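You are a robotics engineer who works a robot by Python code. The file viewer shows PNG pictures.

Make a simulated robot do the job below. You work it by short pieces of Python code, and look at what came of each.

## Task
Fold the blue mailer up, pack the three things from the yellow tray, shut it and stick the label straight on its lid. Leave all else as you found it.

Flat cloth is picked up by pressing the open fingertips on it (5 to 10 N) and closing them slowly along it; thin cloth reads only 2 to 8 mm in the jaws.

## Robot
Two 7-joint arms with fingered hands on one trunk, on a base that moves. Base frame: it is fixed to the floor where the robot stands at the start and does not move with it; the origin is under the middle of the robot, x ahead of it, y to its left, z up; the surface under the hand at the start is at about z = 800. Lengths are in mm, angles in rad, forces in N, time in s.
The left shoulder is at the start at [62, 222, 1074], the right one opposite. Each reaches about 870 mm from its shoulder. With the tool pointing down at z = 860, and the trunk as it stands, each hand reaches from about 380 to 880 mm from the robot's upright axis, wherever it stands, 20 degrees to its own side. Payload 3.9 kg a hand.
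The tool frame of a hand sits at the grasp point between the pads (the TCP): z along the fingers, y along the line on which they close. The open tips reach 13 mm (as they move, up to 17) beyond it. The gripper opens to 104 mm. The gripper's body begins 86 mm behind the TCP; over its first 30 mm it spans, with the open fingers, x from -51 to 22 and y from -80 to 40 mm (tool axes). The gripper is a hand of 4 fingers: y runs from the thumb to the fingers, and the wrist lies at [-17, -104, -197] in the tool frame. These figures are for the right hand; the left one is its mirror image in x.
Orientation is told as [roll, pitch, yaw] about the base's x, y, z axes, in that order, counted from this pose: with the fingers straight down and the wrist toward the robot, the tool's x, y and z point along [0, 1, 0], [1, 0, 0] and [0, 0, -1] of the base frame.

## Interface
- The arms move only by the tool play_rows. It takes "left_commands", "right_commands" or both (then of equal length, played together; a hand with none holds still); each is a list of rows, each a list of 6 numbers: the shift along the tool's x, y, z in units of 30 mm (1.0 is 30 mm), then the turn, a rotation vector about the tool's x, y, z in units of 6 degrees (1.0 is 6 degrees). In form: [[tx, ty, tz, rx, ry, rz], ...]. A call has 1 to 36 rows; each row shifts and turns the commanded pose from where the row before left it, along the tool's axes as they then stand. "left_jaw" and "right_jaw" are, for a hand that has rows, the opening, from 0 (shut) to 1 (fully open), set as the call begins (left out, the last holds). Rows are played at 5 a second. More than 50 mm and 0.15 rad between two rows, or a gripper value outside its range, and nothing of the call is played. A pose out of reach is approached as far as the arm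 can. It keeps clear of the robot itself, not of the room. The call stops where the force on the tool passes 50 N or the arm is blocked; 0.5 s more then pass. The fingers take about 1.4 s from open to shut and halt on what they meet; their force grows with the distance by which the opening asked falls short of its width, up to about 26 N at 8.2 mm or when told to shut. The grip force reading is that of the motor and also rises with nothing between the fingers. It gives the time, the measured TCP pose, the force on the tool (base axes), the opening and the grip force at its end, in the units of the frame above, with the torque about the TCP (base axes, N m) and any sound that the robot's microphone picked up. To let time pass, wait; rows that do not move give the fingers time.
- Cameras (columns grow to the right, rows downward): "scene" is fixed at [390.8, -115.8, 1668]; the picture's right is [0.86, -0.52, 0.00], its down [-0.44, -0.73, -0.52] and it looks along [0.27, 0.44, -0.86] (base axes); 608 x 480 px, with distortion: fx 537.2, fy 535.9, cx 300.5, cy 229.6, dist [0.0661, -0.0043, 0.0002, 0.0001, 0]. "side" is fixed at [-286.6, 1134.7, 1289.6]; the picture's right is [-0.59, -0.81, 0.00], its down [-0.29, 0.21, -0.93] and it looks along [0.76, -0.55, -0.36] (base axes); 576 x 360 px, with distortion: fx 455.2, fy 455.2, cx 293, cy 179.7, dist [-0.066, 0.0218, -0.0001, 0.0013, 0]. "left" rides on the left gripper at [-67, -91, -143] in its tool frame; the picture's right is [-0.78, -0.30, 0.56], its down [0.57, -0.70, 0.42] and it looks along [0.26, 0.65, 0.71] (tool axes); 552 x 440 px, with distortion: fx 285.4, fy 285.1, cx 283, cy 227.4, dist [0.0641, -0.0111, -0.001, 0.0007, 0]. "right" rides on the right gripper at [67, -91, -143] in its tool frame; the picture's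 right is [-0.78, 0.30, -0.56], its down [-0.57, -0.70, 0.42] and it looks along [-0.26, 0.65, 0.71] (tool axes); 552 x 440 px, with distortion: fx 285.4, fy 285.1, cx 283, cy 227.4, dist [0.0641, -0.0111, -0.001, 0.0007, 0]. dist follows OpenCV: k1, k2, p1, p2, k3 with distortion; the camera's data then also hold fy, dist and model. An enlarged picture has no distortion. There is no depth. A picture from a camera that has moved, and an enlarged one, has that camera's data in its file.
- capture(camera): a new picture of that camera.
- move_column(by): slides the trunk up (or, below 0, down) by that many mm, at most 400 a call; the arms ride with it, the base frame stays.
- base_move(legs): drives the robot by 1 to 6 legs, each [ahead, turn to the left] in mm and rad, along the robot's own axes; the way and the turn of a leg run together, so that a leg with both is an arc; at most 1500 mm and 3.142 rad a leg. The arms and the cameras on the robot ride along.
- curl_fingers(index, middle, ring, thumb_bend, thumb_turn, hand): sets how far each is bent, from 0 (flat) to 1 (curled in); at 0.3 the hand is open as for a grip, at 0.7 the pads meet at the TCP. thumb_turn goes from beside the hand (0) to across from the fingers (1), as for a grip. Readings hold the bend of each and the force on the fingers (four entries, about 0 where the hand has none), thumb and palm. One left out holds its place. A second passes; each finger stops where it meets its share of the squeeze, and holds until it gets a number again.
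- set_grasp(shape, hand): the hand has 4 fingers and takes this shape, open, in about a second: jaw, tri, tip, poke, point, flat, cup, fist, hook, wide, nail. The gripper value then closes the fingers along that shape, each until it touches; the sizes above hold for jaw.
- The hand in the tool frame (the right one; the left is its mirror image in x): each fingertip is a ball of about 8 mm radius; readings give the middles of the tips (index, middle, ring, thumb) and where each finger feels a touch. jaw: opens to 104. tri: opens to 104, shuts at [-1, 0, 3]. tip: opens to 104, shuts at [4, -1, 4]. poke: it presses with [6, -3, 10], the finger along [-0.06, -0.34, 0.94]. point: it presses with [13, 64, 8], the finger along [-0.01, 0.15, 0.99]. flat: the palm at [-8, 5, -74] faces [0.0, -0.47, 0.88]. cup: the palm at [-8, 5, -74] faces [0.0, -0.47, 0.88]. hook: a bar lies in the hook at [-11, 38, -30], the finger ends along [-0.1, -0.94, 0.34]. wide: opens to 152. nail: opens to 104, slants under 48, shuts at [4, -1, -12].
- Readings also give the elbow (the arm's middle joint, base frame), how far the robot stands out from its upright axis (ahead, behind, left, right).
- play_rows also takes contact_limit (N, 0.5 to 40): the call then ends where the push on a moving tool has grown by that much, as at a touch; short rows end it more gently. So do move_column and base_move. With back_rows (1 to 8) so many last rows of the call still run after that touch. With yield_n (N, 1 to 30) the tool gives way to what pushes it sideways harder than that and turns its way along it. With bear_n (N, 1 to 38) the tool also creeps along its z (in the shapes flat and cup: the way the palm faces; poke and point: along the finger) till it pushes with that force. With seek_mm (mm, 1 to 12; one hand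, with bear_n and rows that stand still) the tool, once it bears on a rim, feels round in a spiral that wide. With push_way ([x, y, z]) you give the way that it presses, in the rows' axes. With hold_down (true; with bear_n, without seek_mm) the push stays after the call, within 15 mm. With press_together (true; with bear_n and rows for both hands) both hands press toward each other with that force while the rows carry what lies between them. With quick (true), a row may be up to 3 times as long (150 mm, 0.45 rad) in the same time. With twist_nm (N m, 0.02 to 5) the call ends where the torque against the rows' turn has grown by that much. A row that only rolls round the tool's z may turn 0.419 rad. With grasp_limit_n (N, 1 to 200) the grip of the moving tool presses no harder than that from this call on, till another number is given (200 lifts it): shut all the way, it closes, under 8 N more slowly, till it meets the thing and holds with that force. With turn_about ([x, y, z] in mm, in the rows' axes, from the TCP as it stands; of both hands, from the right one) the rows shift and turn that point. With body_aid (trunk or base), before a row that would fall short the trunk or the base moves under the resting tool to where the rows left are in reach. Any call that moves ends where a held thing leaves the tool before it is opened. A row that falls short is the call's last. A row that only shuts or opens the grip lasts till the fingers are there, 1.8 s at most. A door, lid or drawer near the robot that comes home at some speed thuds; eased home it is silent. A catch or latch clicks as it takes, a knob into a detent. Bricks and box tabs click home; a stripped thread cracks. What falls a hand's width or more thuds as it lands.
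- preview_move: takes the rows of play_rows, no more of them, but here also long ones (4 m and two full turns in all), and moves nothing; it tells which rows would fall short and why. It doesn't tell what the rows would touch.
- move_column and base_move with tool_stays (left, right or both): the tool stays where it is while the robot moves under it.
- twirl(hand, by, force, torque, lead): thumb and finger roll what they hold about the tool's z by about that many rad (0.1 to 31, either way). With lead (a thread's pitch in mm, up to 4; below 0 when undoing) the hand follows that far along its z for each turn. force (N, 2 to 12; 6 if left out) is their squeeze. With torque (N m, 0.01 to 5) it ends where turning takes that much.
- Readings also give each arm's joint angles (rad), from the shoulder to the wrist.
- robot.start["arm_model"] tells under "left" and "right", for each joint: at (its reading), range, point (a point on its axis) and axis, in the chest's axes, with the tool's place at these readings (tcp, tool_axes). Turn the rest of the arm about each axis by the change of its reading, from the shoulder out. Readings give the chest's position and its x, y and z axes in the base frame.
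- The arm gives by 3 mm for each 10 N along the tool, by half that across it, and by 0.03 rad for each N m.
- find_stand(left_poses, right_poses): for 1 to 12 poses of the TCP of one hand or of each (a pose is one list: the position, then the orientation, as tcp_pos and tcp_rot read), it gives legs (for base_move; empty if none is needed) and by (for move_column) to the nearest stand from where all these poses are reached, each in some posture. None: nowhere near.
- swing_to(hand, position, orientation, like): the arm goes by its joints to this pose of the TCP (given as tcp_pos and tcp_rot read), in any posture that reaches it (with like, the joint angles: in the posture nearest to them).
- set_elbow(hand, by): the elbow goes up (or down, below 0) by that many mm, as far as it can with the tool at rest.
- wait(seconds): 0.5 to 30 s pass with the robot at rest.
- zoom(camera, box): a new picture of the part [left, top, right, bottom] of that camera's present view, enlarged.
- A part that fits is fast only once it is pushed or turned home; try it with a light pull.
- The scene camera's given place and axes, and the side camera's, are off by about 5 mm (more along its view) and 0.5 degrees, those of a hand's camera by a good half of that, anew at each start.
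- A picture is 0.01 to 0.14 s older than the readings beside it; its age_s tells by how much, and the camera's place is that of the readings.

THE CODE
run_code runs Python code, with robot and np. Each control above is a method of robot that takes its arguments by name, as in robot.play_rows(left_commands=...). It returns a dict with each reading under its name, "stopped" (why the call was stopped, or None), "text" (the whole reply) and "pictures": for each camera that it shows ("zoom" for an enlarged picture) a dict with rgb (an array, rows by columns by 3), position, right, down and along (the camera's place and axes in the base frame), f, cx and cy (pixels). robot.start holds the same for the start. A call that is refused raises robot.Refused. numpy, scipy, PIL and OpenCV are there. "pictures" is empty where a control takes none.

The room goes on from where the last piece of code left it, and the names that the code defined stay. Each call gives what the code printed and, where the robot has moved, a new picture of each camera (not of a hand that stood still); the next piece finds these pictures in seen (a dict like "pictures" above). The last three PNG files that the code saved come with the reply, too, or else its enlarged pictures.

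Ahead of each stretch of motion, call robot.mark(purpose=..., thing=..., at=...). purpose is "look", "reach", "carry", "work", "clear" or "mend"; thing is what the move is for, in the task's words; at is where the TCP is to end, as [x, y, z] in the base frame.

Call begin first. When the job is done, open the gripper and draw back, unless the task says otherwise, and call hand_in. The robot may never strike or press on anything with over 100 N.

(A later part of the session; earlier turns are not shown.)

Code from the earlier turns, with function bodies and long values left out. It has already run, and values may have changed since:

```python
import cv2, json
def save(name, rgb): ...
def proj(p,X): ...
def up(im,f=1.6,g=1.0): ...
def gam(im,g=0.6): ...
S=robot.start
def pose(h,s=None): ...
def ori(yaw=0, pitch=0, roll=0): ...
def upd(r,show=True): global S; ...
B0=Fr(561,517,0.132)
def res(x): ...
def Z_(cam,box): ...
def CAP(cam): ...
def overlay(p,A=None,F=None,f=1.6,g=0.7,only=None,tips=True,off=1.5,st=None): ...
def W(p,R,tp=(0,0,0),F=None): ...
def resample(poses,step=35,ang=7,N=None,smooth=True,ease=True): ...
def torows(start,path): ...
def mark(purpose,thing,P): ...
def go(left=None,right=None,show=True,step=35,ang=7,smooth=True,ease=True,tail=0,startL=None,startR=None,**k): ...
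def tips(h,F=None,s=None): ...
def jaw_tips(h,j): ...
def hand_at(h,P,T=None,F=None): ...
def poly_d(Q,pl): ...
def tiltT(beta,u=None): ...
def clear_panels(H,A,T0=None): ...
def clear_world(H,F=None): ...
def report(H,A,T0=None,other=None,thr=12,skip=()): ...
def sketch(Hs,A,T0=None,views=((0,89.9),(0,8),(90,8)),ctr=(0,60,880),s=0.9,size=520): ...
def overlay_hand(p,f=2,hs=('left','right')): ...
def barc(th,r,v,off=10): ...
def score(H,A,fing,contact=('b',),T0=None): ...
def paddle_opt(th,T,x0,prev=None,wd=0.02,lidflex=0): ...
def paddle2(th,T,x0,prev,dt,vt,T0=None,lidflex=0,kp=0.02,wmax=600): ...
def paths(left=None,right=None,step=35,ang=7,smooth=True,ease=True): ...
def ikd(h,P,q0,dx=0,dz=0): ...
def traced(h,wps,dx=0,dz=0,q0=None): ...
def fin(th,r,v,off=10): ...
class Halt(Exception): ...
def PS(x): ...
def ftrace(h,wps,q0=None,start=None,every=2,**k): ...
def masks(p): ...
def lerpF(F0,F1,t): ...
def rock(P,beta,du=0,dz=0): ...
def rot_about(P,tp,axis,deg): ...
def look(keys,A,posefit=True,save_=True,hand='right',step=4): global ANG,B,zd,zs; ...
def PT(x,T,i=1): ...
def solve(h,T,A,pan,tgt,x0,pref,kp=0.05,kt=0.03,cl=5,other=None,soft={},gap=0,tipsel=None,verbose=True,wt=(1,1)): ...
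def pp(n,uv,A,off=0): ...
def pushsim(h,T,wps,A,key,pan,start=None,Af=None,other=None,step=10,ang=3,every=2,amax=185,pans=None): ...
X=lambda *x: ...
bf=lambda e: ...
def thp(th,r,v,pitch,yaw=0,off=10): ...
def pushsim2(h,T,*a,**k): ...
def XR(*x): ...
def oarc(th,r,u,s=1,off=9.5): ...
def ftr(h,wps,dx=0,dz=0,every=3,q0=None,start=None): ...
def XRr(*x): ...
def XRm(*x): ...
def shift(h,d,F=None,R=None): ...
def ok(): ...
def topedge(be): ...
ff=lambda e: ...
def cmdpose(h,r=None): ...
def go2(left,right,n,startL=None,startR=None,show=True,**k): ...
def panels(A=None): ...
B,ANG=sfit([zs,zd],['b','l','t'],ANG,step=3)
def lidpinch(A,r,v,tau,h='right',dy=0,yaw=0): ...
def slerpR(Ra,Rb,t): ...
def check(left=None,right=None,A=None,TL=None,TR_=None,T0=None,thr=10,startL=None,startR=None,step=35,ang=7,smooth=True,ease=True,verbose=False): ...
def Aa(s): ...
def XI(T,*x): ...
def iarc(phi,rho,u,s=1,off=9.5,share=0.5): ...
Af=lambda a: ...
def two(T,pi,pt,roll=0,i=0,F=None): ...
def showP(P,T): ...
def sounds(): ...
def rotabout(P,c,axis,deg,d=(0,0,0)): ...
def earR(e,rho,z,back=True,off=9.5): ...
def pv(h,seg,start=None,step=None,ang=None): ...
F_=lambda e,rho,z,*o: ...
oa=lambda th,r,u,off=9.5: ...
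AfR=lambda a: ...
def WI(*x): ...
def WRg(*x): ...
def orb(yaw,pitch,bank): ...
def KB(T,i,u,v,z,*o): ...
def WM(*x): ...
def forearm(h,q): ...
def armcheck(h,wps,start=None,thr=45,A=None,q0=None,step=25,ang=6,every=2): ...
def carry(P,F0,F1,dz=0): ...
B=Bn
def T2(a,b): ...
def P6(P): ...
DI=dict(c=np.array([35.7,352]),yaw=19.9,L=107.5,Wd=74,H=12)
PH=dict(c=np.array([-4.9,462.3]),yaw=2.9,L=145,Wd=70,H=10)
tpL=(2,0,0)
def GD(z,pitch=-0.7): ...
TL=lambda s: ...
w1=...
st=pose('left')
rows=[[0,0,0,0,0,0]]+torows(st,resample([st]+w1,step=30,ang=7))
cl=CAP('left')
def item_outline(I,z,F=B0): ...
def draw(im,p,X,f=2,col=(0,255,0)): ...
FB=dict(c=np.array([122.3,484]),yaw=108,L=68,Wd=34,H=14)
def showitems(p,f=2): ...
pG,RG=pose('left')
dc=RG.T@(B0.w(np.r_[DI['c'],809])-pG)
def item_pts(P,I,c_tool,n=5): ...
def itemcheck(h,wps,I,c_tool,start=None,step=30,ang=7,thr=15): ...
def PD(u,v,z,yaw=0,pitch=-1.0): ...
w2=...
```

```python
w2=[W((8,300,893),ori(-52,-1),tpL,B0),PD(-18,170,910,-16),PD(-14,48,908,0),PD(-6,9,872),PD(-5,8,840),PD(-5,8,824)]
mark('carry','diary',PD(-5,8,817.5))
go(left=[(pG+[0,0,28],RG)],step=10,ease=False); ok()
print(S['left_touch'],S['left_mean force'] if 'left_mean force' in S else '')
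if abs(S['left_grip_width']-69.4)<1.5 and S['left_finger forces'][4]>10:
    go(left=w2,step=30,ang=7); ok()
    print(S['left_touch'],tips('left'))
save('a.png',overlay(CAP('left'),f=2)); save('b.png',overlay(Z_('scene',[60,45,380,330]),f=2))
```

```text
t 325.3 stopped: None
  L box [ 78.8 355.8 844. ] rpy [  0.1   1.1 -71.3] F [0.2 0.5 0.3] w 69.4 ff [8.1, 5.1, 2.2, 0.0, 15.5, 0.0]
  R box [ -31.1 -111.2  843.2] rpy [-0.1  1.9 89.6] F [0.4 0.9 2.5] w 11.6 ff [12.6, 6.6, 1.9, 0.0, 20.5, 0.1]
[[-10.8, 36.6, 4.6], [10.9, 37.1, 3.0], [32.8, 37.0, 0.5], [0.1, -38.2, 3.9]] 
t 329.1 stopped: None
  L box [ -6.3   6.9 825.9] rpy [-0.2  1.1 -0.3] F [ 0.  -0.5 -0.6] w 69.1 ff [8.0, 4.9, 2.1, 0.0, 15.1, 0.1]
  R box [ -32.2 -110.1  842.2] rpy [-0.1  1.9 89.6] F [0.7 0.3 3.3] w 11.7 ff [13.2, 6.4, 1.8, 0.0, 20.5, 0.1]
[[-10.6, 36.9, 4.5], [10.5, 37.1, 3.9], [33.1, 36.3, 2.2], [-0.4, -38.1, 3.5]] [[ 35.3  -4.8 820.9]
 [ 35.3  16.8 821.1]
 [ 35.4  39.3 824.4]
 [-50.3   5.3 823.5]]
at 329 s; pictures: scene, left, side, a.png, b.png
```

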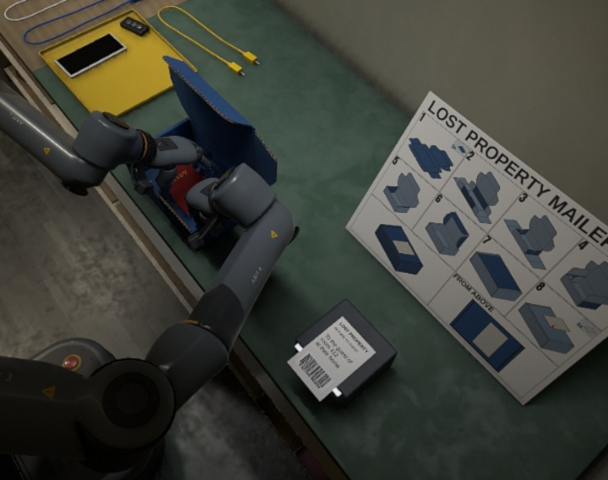

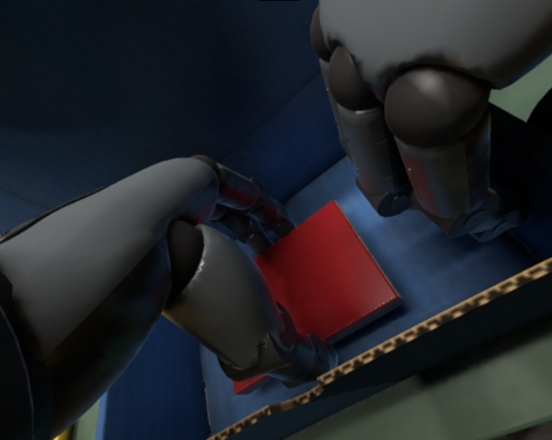

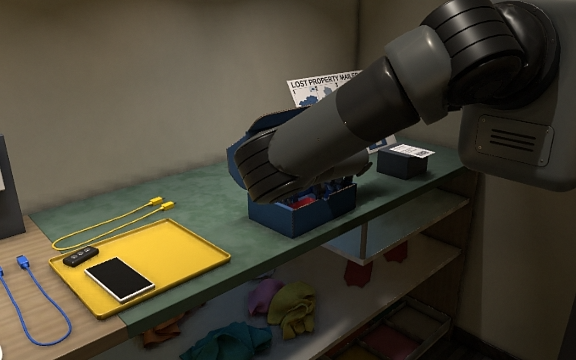

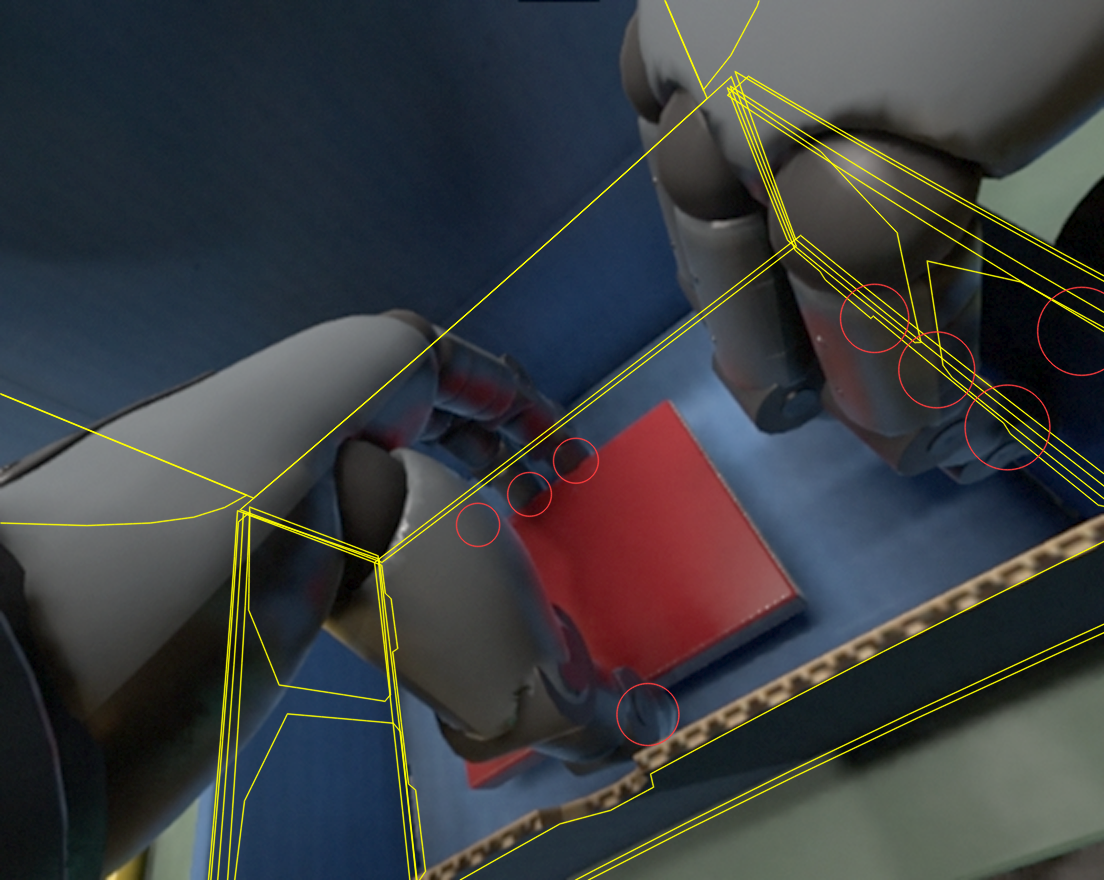

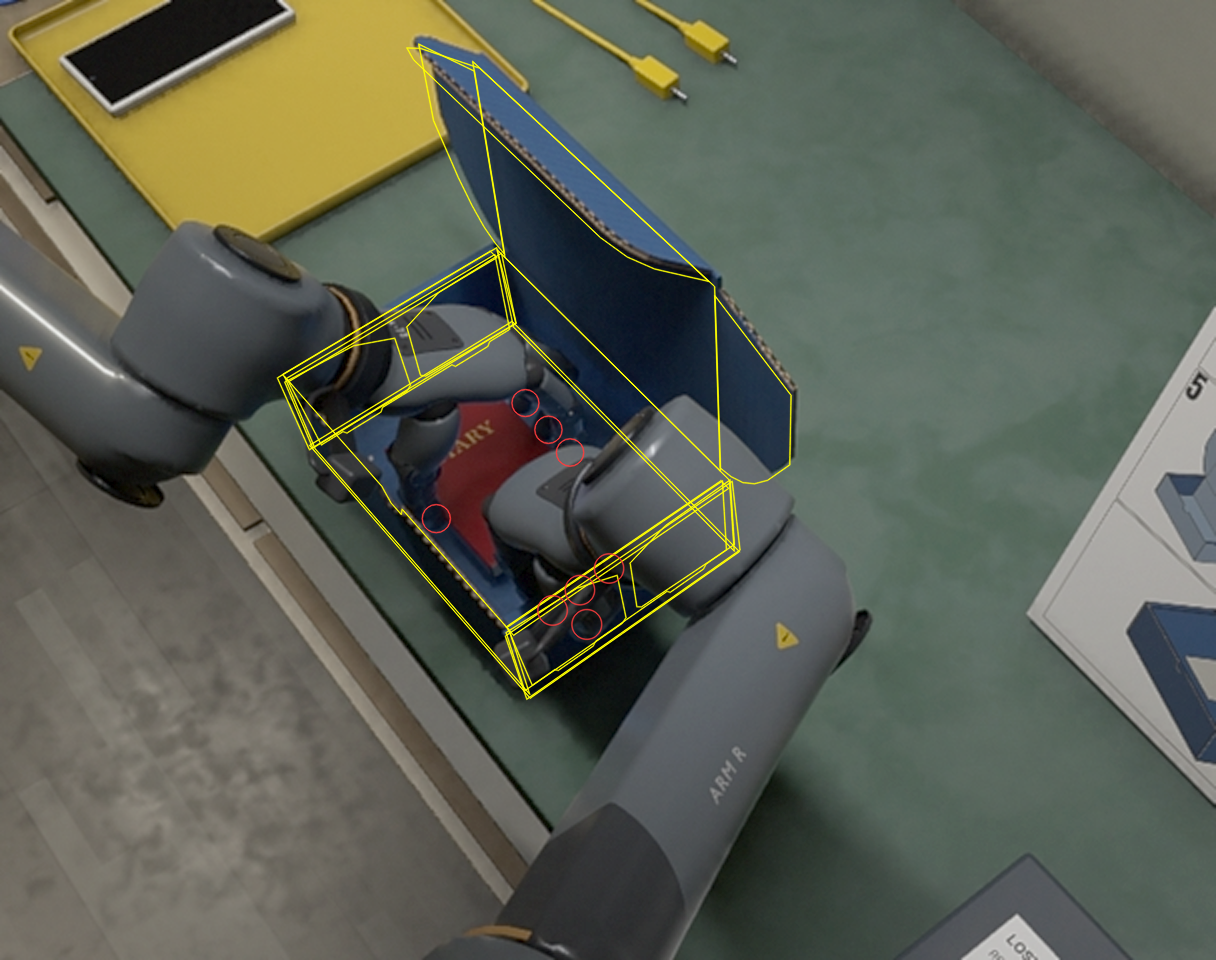

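```python
go(left=[PD(-3,9,815.5)],step=4,contact_limit=2.0,ease=False)
print(tips('left'))
def GP(z,pitch=1.0): return W((*PH['c'],z),ori(PH['yaw']+90,pitch,0),tpL,B0)
p,R=pose('left')
w3=[(p+[0,0,35],R),PD(-8,14,885,2),PD(-16,80,908,14),W((-45,230,905),ori(48,0),tpL,B0),W((-15,420,875),ori(86,1),tpL,B0),GP(836)]
check(left=w3,TL=jaw_tips('left',0.82),thr=14,step=35)
pv('left',w3+[GP(815)],step=35,ang=7); q=armcheck('left',w3+[GP(815)]); print(q)
```

```text
t 330.1 stopped: None
  L box [ -4.1   6.9 816.3] rpy [0.1 0.9 0.2] F [0.2 0.1 0.4] w 69.0 ff [7.8, 4.9, 2.3, 0.1, 15.7, 0.0]
  R box [ -32.2 -110.1  842.2] rpy [-0.2  1.9 89.6] F [ 1.4 -0.   2.8] w 11.7 ff [13.2, 6.4, 1.6, 0.1, 20.5, 0.1]
[[ 37.7  -4.3 811.5]
 [ 37.5  17.3 811.8]
 [ 37.3  39.7 815.2]
 [-48.    4.9 813.7]]
0 L: f[th2 6 th3 6 thT 8] b[mid1 6 mid2 7 mid3 12 ring2 13] l[mid1 6 mid2 7 ring2 14] other:mid1[th1 39] | R: 
1 L: f[thT 7 th3 7 th2 13] b[mid2 12] l[mid1 10 mid2 10] | R: 
16 L: tray[thT 12 midT 13 idxT 14] | R: 
17 L: tray[thT 2 midT 3 idxT 3 ringT 6] | R: 
18 rows
17 every row is in reach
[ 0.591  0.878 -0.824  1.266  0.509 -1.606  2.099]
at 330 s; pictures: scene, left, side
```

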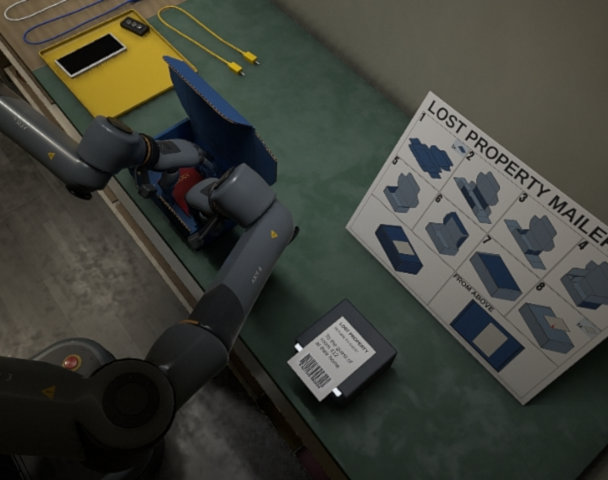

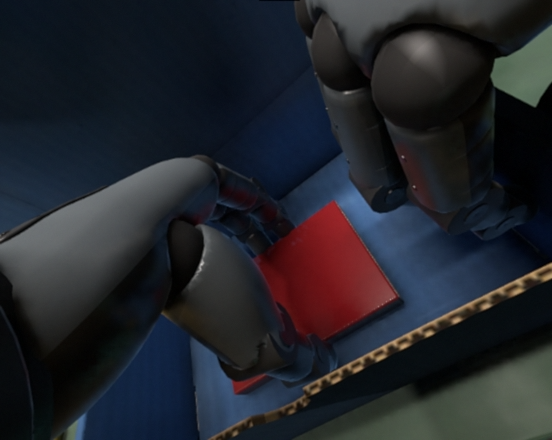

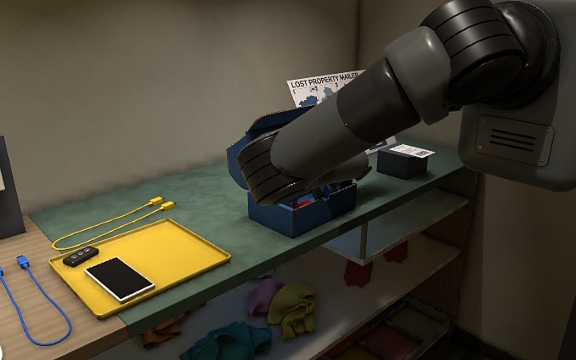

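```python
mark('reach','phone',GP(815))
st=pose('left')
rows=[[0]*6]*2+torows(st,resample([st]+w3,step=35,ang=7))
upd(robot.play_rows(left_commands=rows,left_jaw=0.80)); ok(); print(sounds())
print(tips('left',B0))
cl_ph=CAP('left'); S_ph=S
save('a.png',showitems(cl_ph)); save('b.png',showitems(Z_('side',[30,190,230,330]))); save('c.png',overlay(Z_('scene',[60,45,380,330]),f=2))
```

```text
t 335.4 stopped: None
  L box [ 47.  466.8 835.5] rpy [ 0.  -1.  91.5] F [-0.7 -0.4  0.9] w 82.1 ff [0.0, 0.1, 0.0, 0.0, 0.1, 0.0]
  R box [ -32.2 -110.1  842.1] rpy [-0.2  1.9 89.6] F [0.5 1.1 2.2] w 11.7 ff [13.2, 6.5, 1.8, 0.1, 20.6, 0.0]
[]
[[  7.6 513.  832.9]
 [-14.7 511.7 832.4]
 [-37.1 510.6 836. ]
 [  0.9 412.1 831.8]]
at 335 s; pictures: scene, left, side, a.png, b.png, c.png
```

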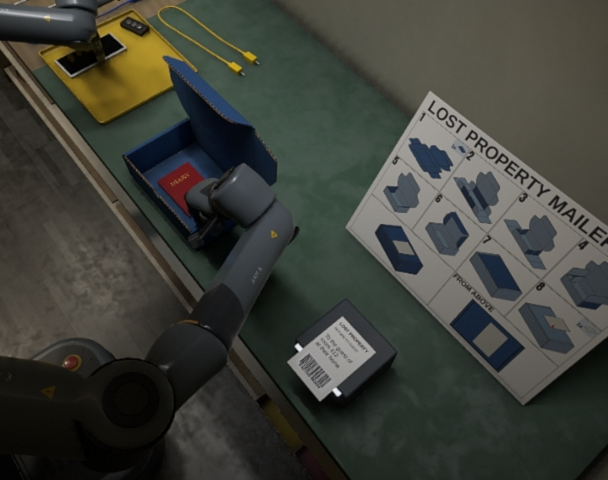

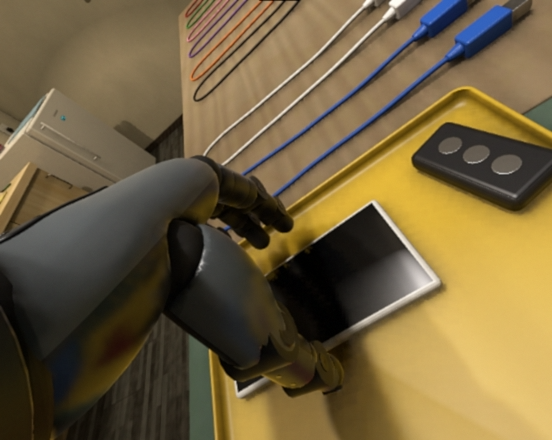

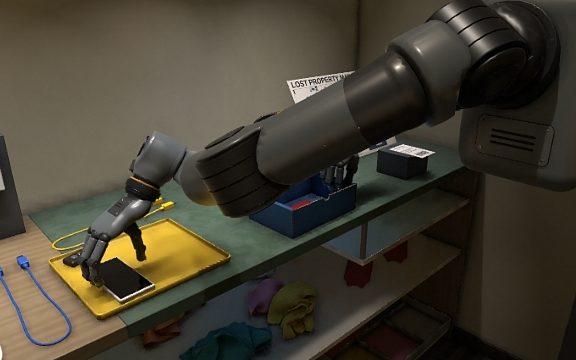

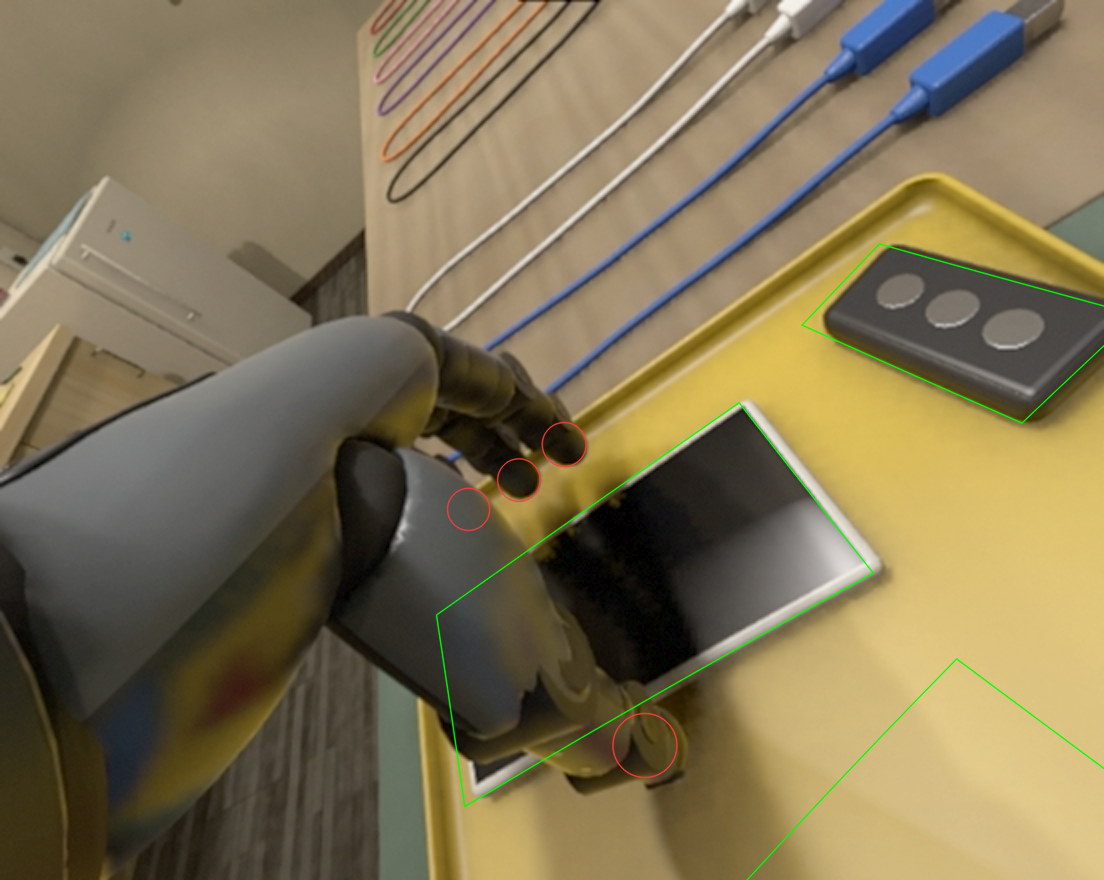

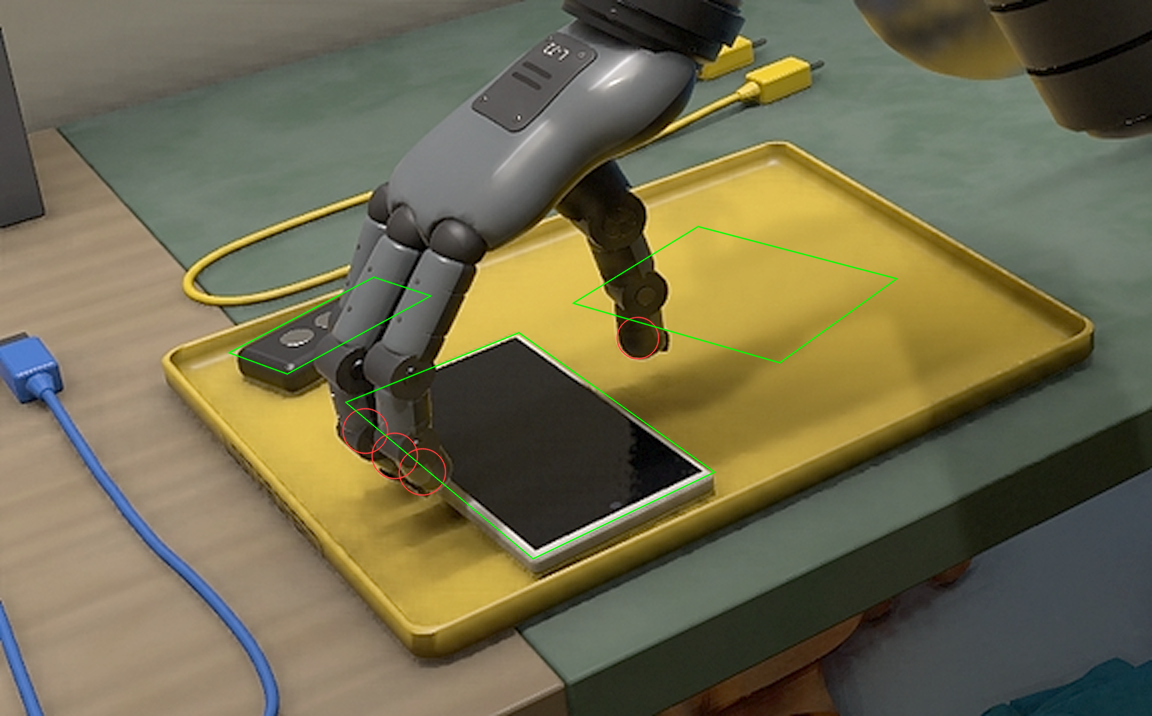

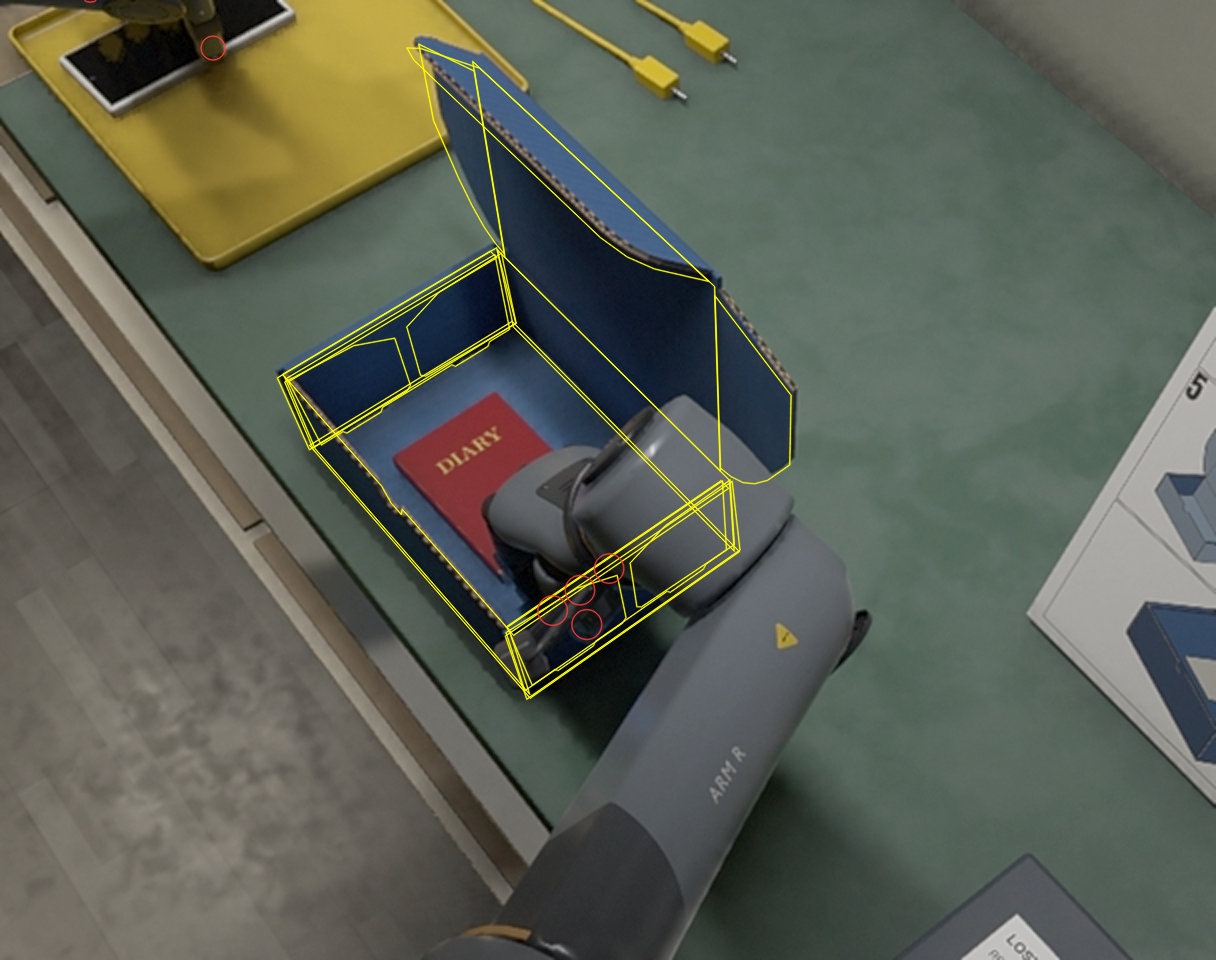

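```python
PH['c']=np.array([-3.2,462.2])
go(left=[GP(817)],step=9,ease=False,contact_limit=3)
print(tips('left',B0))
upd(robot.play_rows(left_commands=[[0]*6]*3,bear_n=2.5))
print(tips('left',B0),S['left_touch'])
if pose('left')[0][2]<817:
    upd(robot.play_rows(left_commands=[[0]*6],left_jaw=0.0,grasp_limit_n=18))
    print(S['left_touch'],S['left_fingertips']); print(tips('left',B0))
save('a.png',showitems(CAP('left'))); save('b.png',gam(up(Z_('side',[55,235,175,315])['rgb'],2),0.8))
```

```text
t 336.5 stopped: None
  L box [ 46.9 466.3 817.1] rpy [ 0.  -1.  91.5] F [ 0.4  0.2 -0.2] w 82.1 ff [0.2, 0.0, 0.0, 0.0, 0.0, 0.1]
  R box [ -32.2 -110.1  842.1] rpy [-0.2  1.9 89.6] F [0.1 0.5 2.7] w 11.7 ff [13.1, 6.4, 1.7, 0.0, 20.8, 0.1]
[[  7.5 512.5 814.5]
 [-14.8 511.2 814. ]
 [-37.2 510.1 817.6]
 [  0.9 411.6 813.4]]
t 337.6 stopped: None
  L box [ 47.3 465.4 815. ] rpy [-0.2 -1.  91.6] F [1.1 0.2 4.1] w 82.0 ff [0.1, 1.4, 0.0, 0.0, 2.3, 0.0]
  R box [ -32.2 -110.1  842.1] rpy [-0.2  1.9 89.6] F [1.2 0.8 2.8] w 11.7 ff [13.1, 6.5, 1.7, 0.0, 20.7, 0.0]
[[  7.8 511.7 812.4]
 [-14.5 510.3 811.8]
 [-36.9 509.2 815.3]
 [  1.3 410.7 811.3]] [None, [12.0, 51.2, 13.2], None, [-3.7, -57.0, 11.6]]
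t 338.3 stopped: None
  L box [ 48.7 465.6 815.7] rpy [-0.2 -0.9 91.5] F [ 0.3 -1.   4.4] w 67.9 ff [0.1, 0.5, 0.5, 0.0, 4.1, 0.0]
  R box [ -32.3 -110.1  842.2] rpy [-0.2  1.9 89.6] F [1.9 1.6 2.9] w 11.7 ff [13.2, 6.6, 1.8, 0.0, 20.2, 0.0]
[None, [13.0, 41.4, 12.4], [33.4, 34.1, 4.6], [-3.8, -49.4, 11.4]] [[-11.0, 42.4, 4.4], [11.0, 41.5, 3.9], [32.8, 39.9, -0.5], [-0.2, -45.0, 1.7]]
[[  9.6 504.5 812. ]
 [-12.4 502.5 812.4]
 [-34.1 499.8 816.7]
 [  3.  416.6 813.3]]
at 338 s; pictures: scene, left, side, a.png, b.png
```

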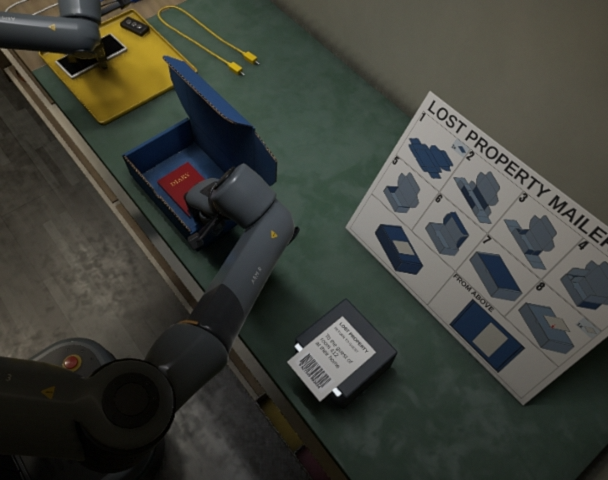

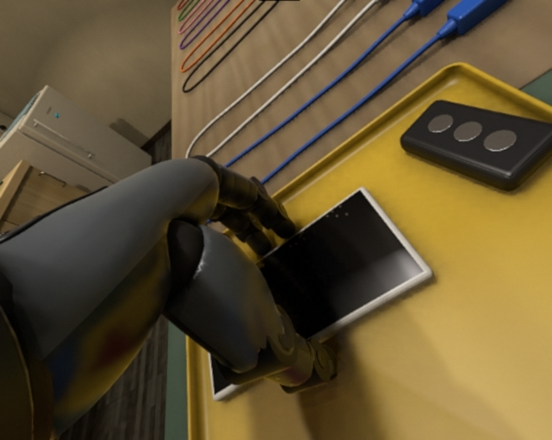

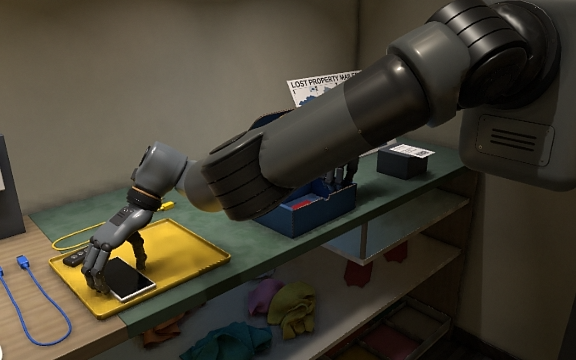

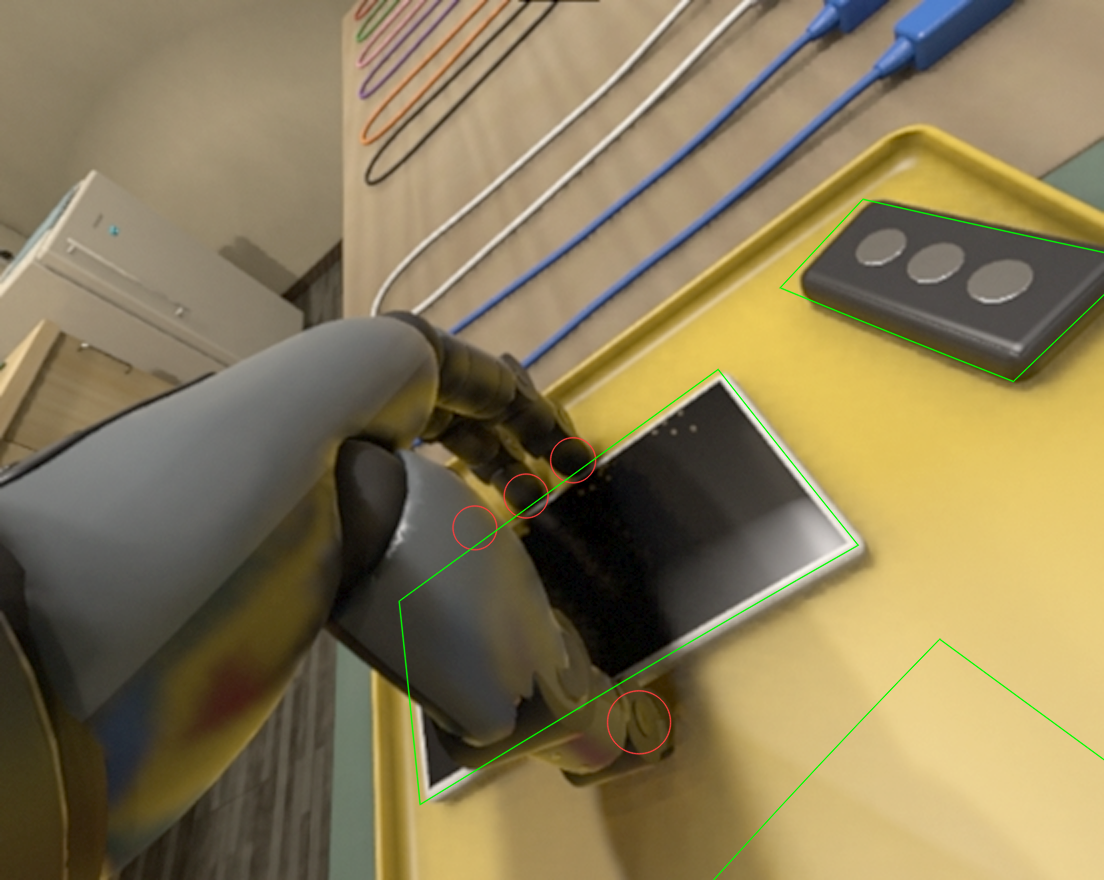

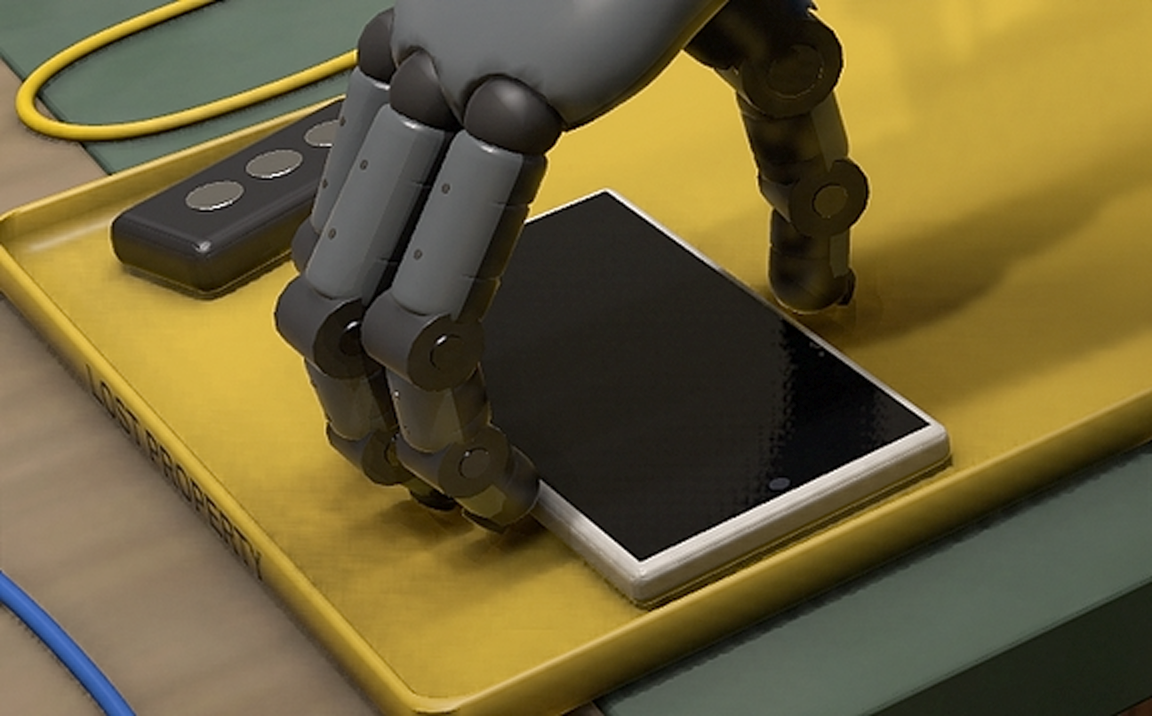

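```python
upd(robot.play_rows(left_commands=[[0]*6]*3))
print(S['left_touch'],S['left_fingertips'],S['left_finger_force'],S['left_bend']); print(tips('left',B0))
```

```text
t 339.2 stopped: None
  L box [ 48.4 465.1 816.9] rpy [-0.2 -0.7 91.6] F [-1.1 -0.4  5. ] w 66.5 ff [8.3, 4.7, 2.0, 0.0, 19.2, 0.0]
  R box [ -32.4 -110.3  842.2] rpy [-0.2  1.9 89.6] F [-0.   1.5  2.6] w 11.7 ff [13.1, 6.4, 1.7, 0.1, 20.3, 0.1]
[[-10.5, 34.8, 3.9], [11.4, 34.8, 4.4], [32.8, 34.9, 3.4], [-0.9, -37.9, 4.4]] [[-10.6, 39.5, 4.4], [11.1, 40.7, 3.7], [33.0, 39.4, 0.1], [0.2, -41.9, 3.2]] 17.4 [0.44, 0.45, 0.46, 0.45, 0.99]
[[  8.9 501.1 813. ]
 [-12.9 501.2 813.6]
 [-34.7 498.8 817.1]
 [  2.1 419.3 813.2]]
at 339 s; pictures: scene, side
```

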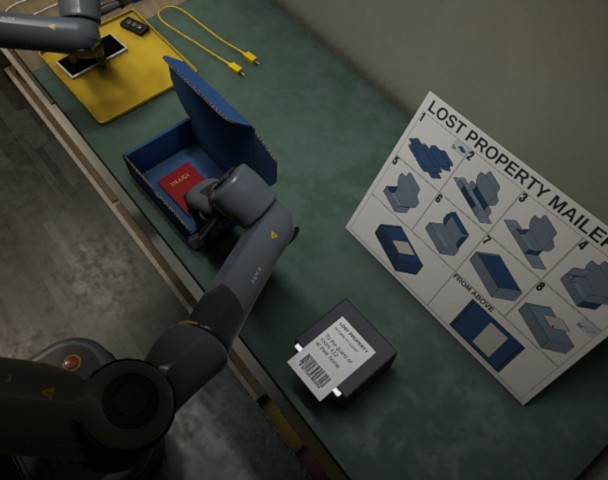

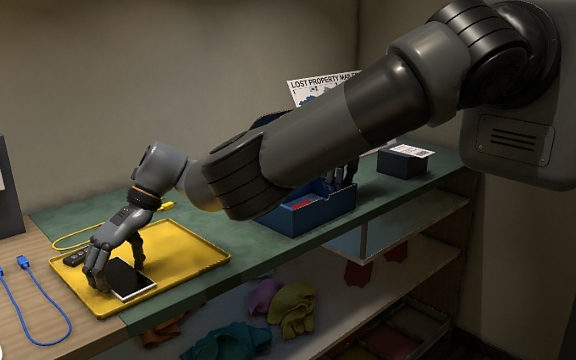

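```python
pG,RG=pose('left'); PH['z0']=pG[2]
pc=RG.T@(B0.w(np.r_[PH['c']+[0.5,-1.5],808])-pG); print('phone centre in tool',pc.round(1))
def PPh(u,v,z,yaw=0,pitch=0.7): return W((u,v,z),ori(yaw,pitch,0),tpL)
mark('carry','phone',PPh(-4,10,829))
go(left=[(pG+[0,0,20],RG)],step=6,ease=False,tail=2); ok()
print(S['left_touch'],S.get('left_mean force'),S['left_moment'])
save('a.png',overlay(CAP('left'),f=2)); save('b.png',gam(up(Z_('side',[55,225,175,305])['rgb'],2),0.8))
w4=[W((-12,425,868),ori(84,0.7),tpL,B0),W((-48,270,903),ori(44,0.7),tpL,B0),PPh(-18,120,910,8),PPh(-12,42,905,0),PPh(-6,22,875),PPh(-4,20,852),PPh(-4,11,836)]
check(left=w4,thr=14,step=30); itemcheck('left',w4,PH,pc,thr=20)
```

```text
phone centre in tool [ 3.  -0.3  8.9]
t 340.5 stopped: None
  L box [ 48.2 466.8 834.2] rpy [ 0.1 -1.  91.6] F [ 0.2  0.2 -2.6] w 65.8 ff [10.1, 5.1, 1.3, 0.1, 16.2, 0.0]
  R box [ -32.3 -110.1  842.1] rpy [-0.1  2.  89.5] F [-0.7 -0.7  3.3] w 11.7 ff [13.2, 6.3, 1.1, 0.1, 20.7, 0.0]
[[-10.4, 36.3, 3.9], [11.3, 36.4, 6.3], [33.8, 35.4, 7.3], [0.1, -35.3, 4.7]] [0.32, -0.12, -1.55] [0.01, -0.01, 0.0]
0 L: tray[thT 12 idxT 12 midT 13] | R: 
17 L: f[th3 13] l[mid1 14] | R: 
18 L: f[th2 10 th3 13] b[mid2 12 mid1 14] l[mid1 10 mid2 12] | R: 
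19 L: f[th2 10 th3 13] b[mid1 10 mid2 11] l[mid1 10 mid2 11] other:mid1[th1 42] | R: 
20 rows
0 item: tray[item 9]
15 item: other:mid1[item 42]
16 item: efL[item 16] ebL[item 17] oL[item 13] rL[item 10] iL[item 10] other:mid1[item 16]
17 item: efL[item 14] ebL[item 14] oL[item 17] rL[item 11] iL[item 10] other:mid1[item 6]
18 item: efL[item 18] ebL[item 18] iL[item 14] other:mid2[item 16]
19 item: base[item 19] other:mid2[item 16]
at 341 s; pictures: scene, left, side, a.png, b.png
```

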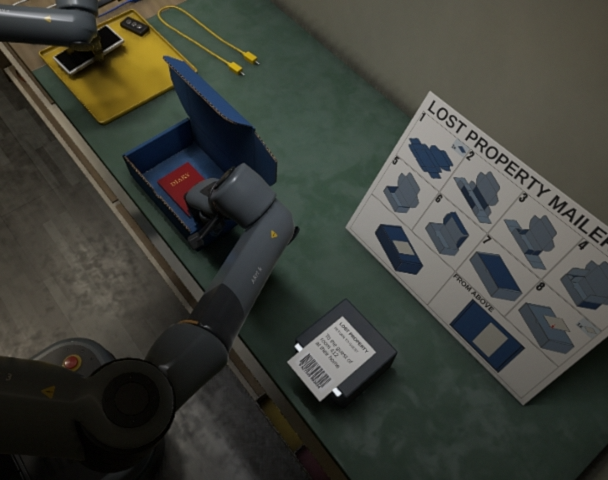

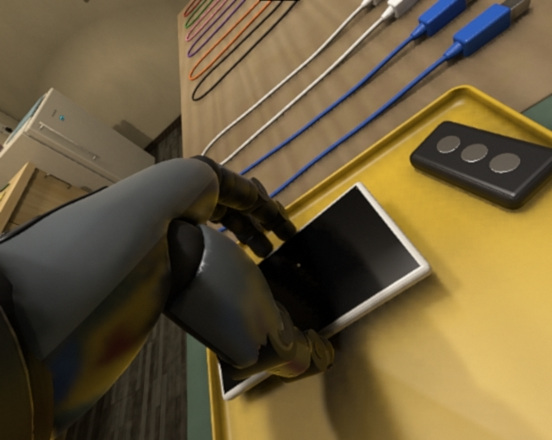

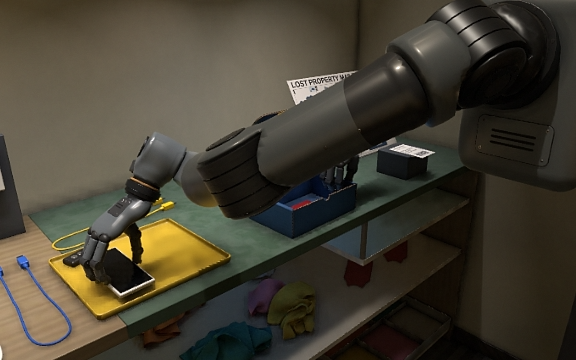

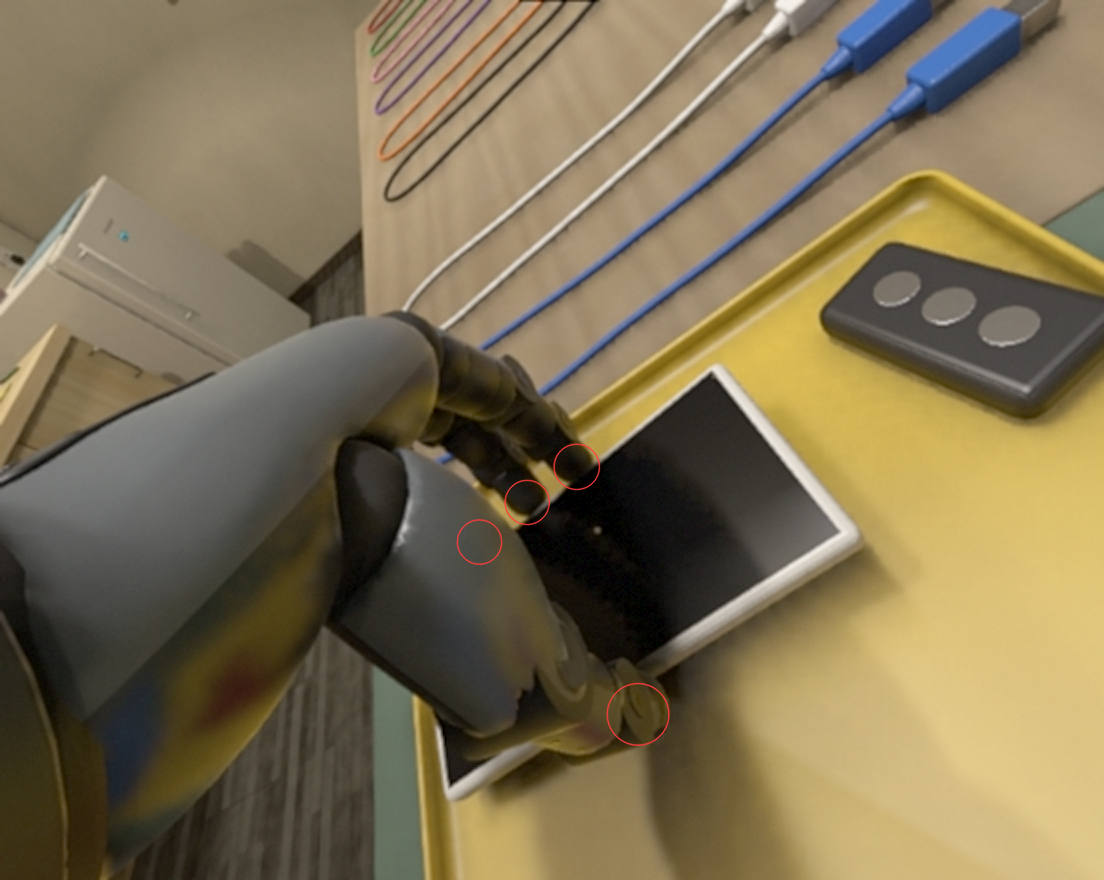

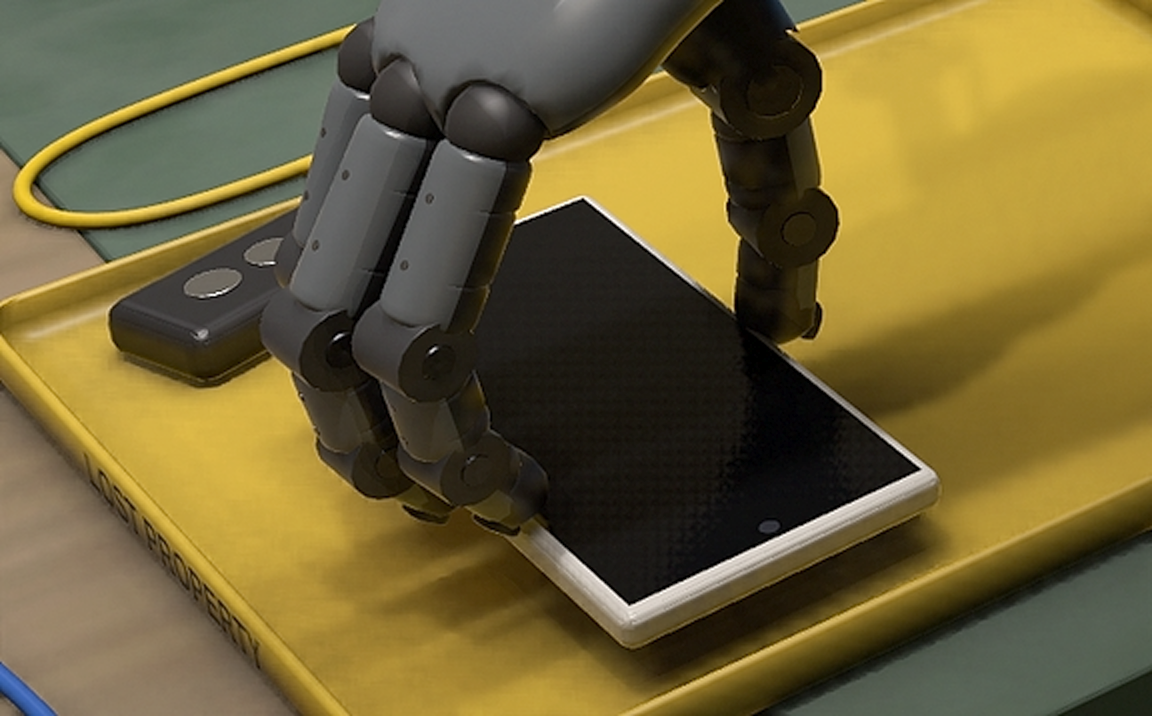

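```python
a0=CAP('left')
upd(robot.wait(seconds=1.0))
print(S['left_touch'],S['left_fingertips'],S.get('left_mean force'))
a1=CAP('left')
def corners(p,pts): return pts
save('a.png',np.hstack([up(a0['rgb'][150:420,200:470],3),up(a1['rgb'][150:420,200:470],3)]))
d=np.abs(a0['rgb'].astype(int)-a1['rgb'].astype(int)).max(-1); save('b.png',up(np.dstack([np.clip(d*4,0,255)]*3).astype(np.uint8),2))
```

```text
t 341.5 stopped: None
  L box [ 48.3 466.7 834. ] rpy [ 0.1 -1.  91.6] F [-0.2 -0.4 -1.5] w 65.8 ff [10.0, 5.2, 1.3, 0.1, 16.1, 0.0]
  R box [ -32.3 -110.1  842.1] rpy [-0.2  2.  89.5] F [-0.8  0.2  3. ] w 11.7 ff [13.3, 6.3, 1.1, 0.0, 20.7, 0.1]
[[-10.7, 36.3, 3.9], [10.3, 35.8, 6.4], [33.4, 36.1, 7.9], [0.4, -35.0, 4.4]] [[-11.7, 40.9, 4.2], [11.1, 40.7, 3.7], [32.5, 35.6, -0.1], [-0.3, -41.2, 2.9]] [0.12, -0.05, -1.66]
at 342 s; pictures: scene, side, a.png, b.png
```

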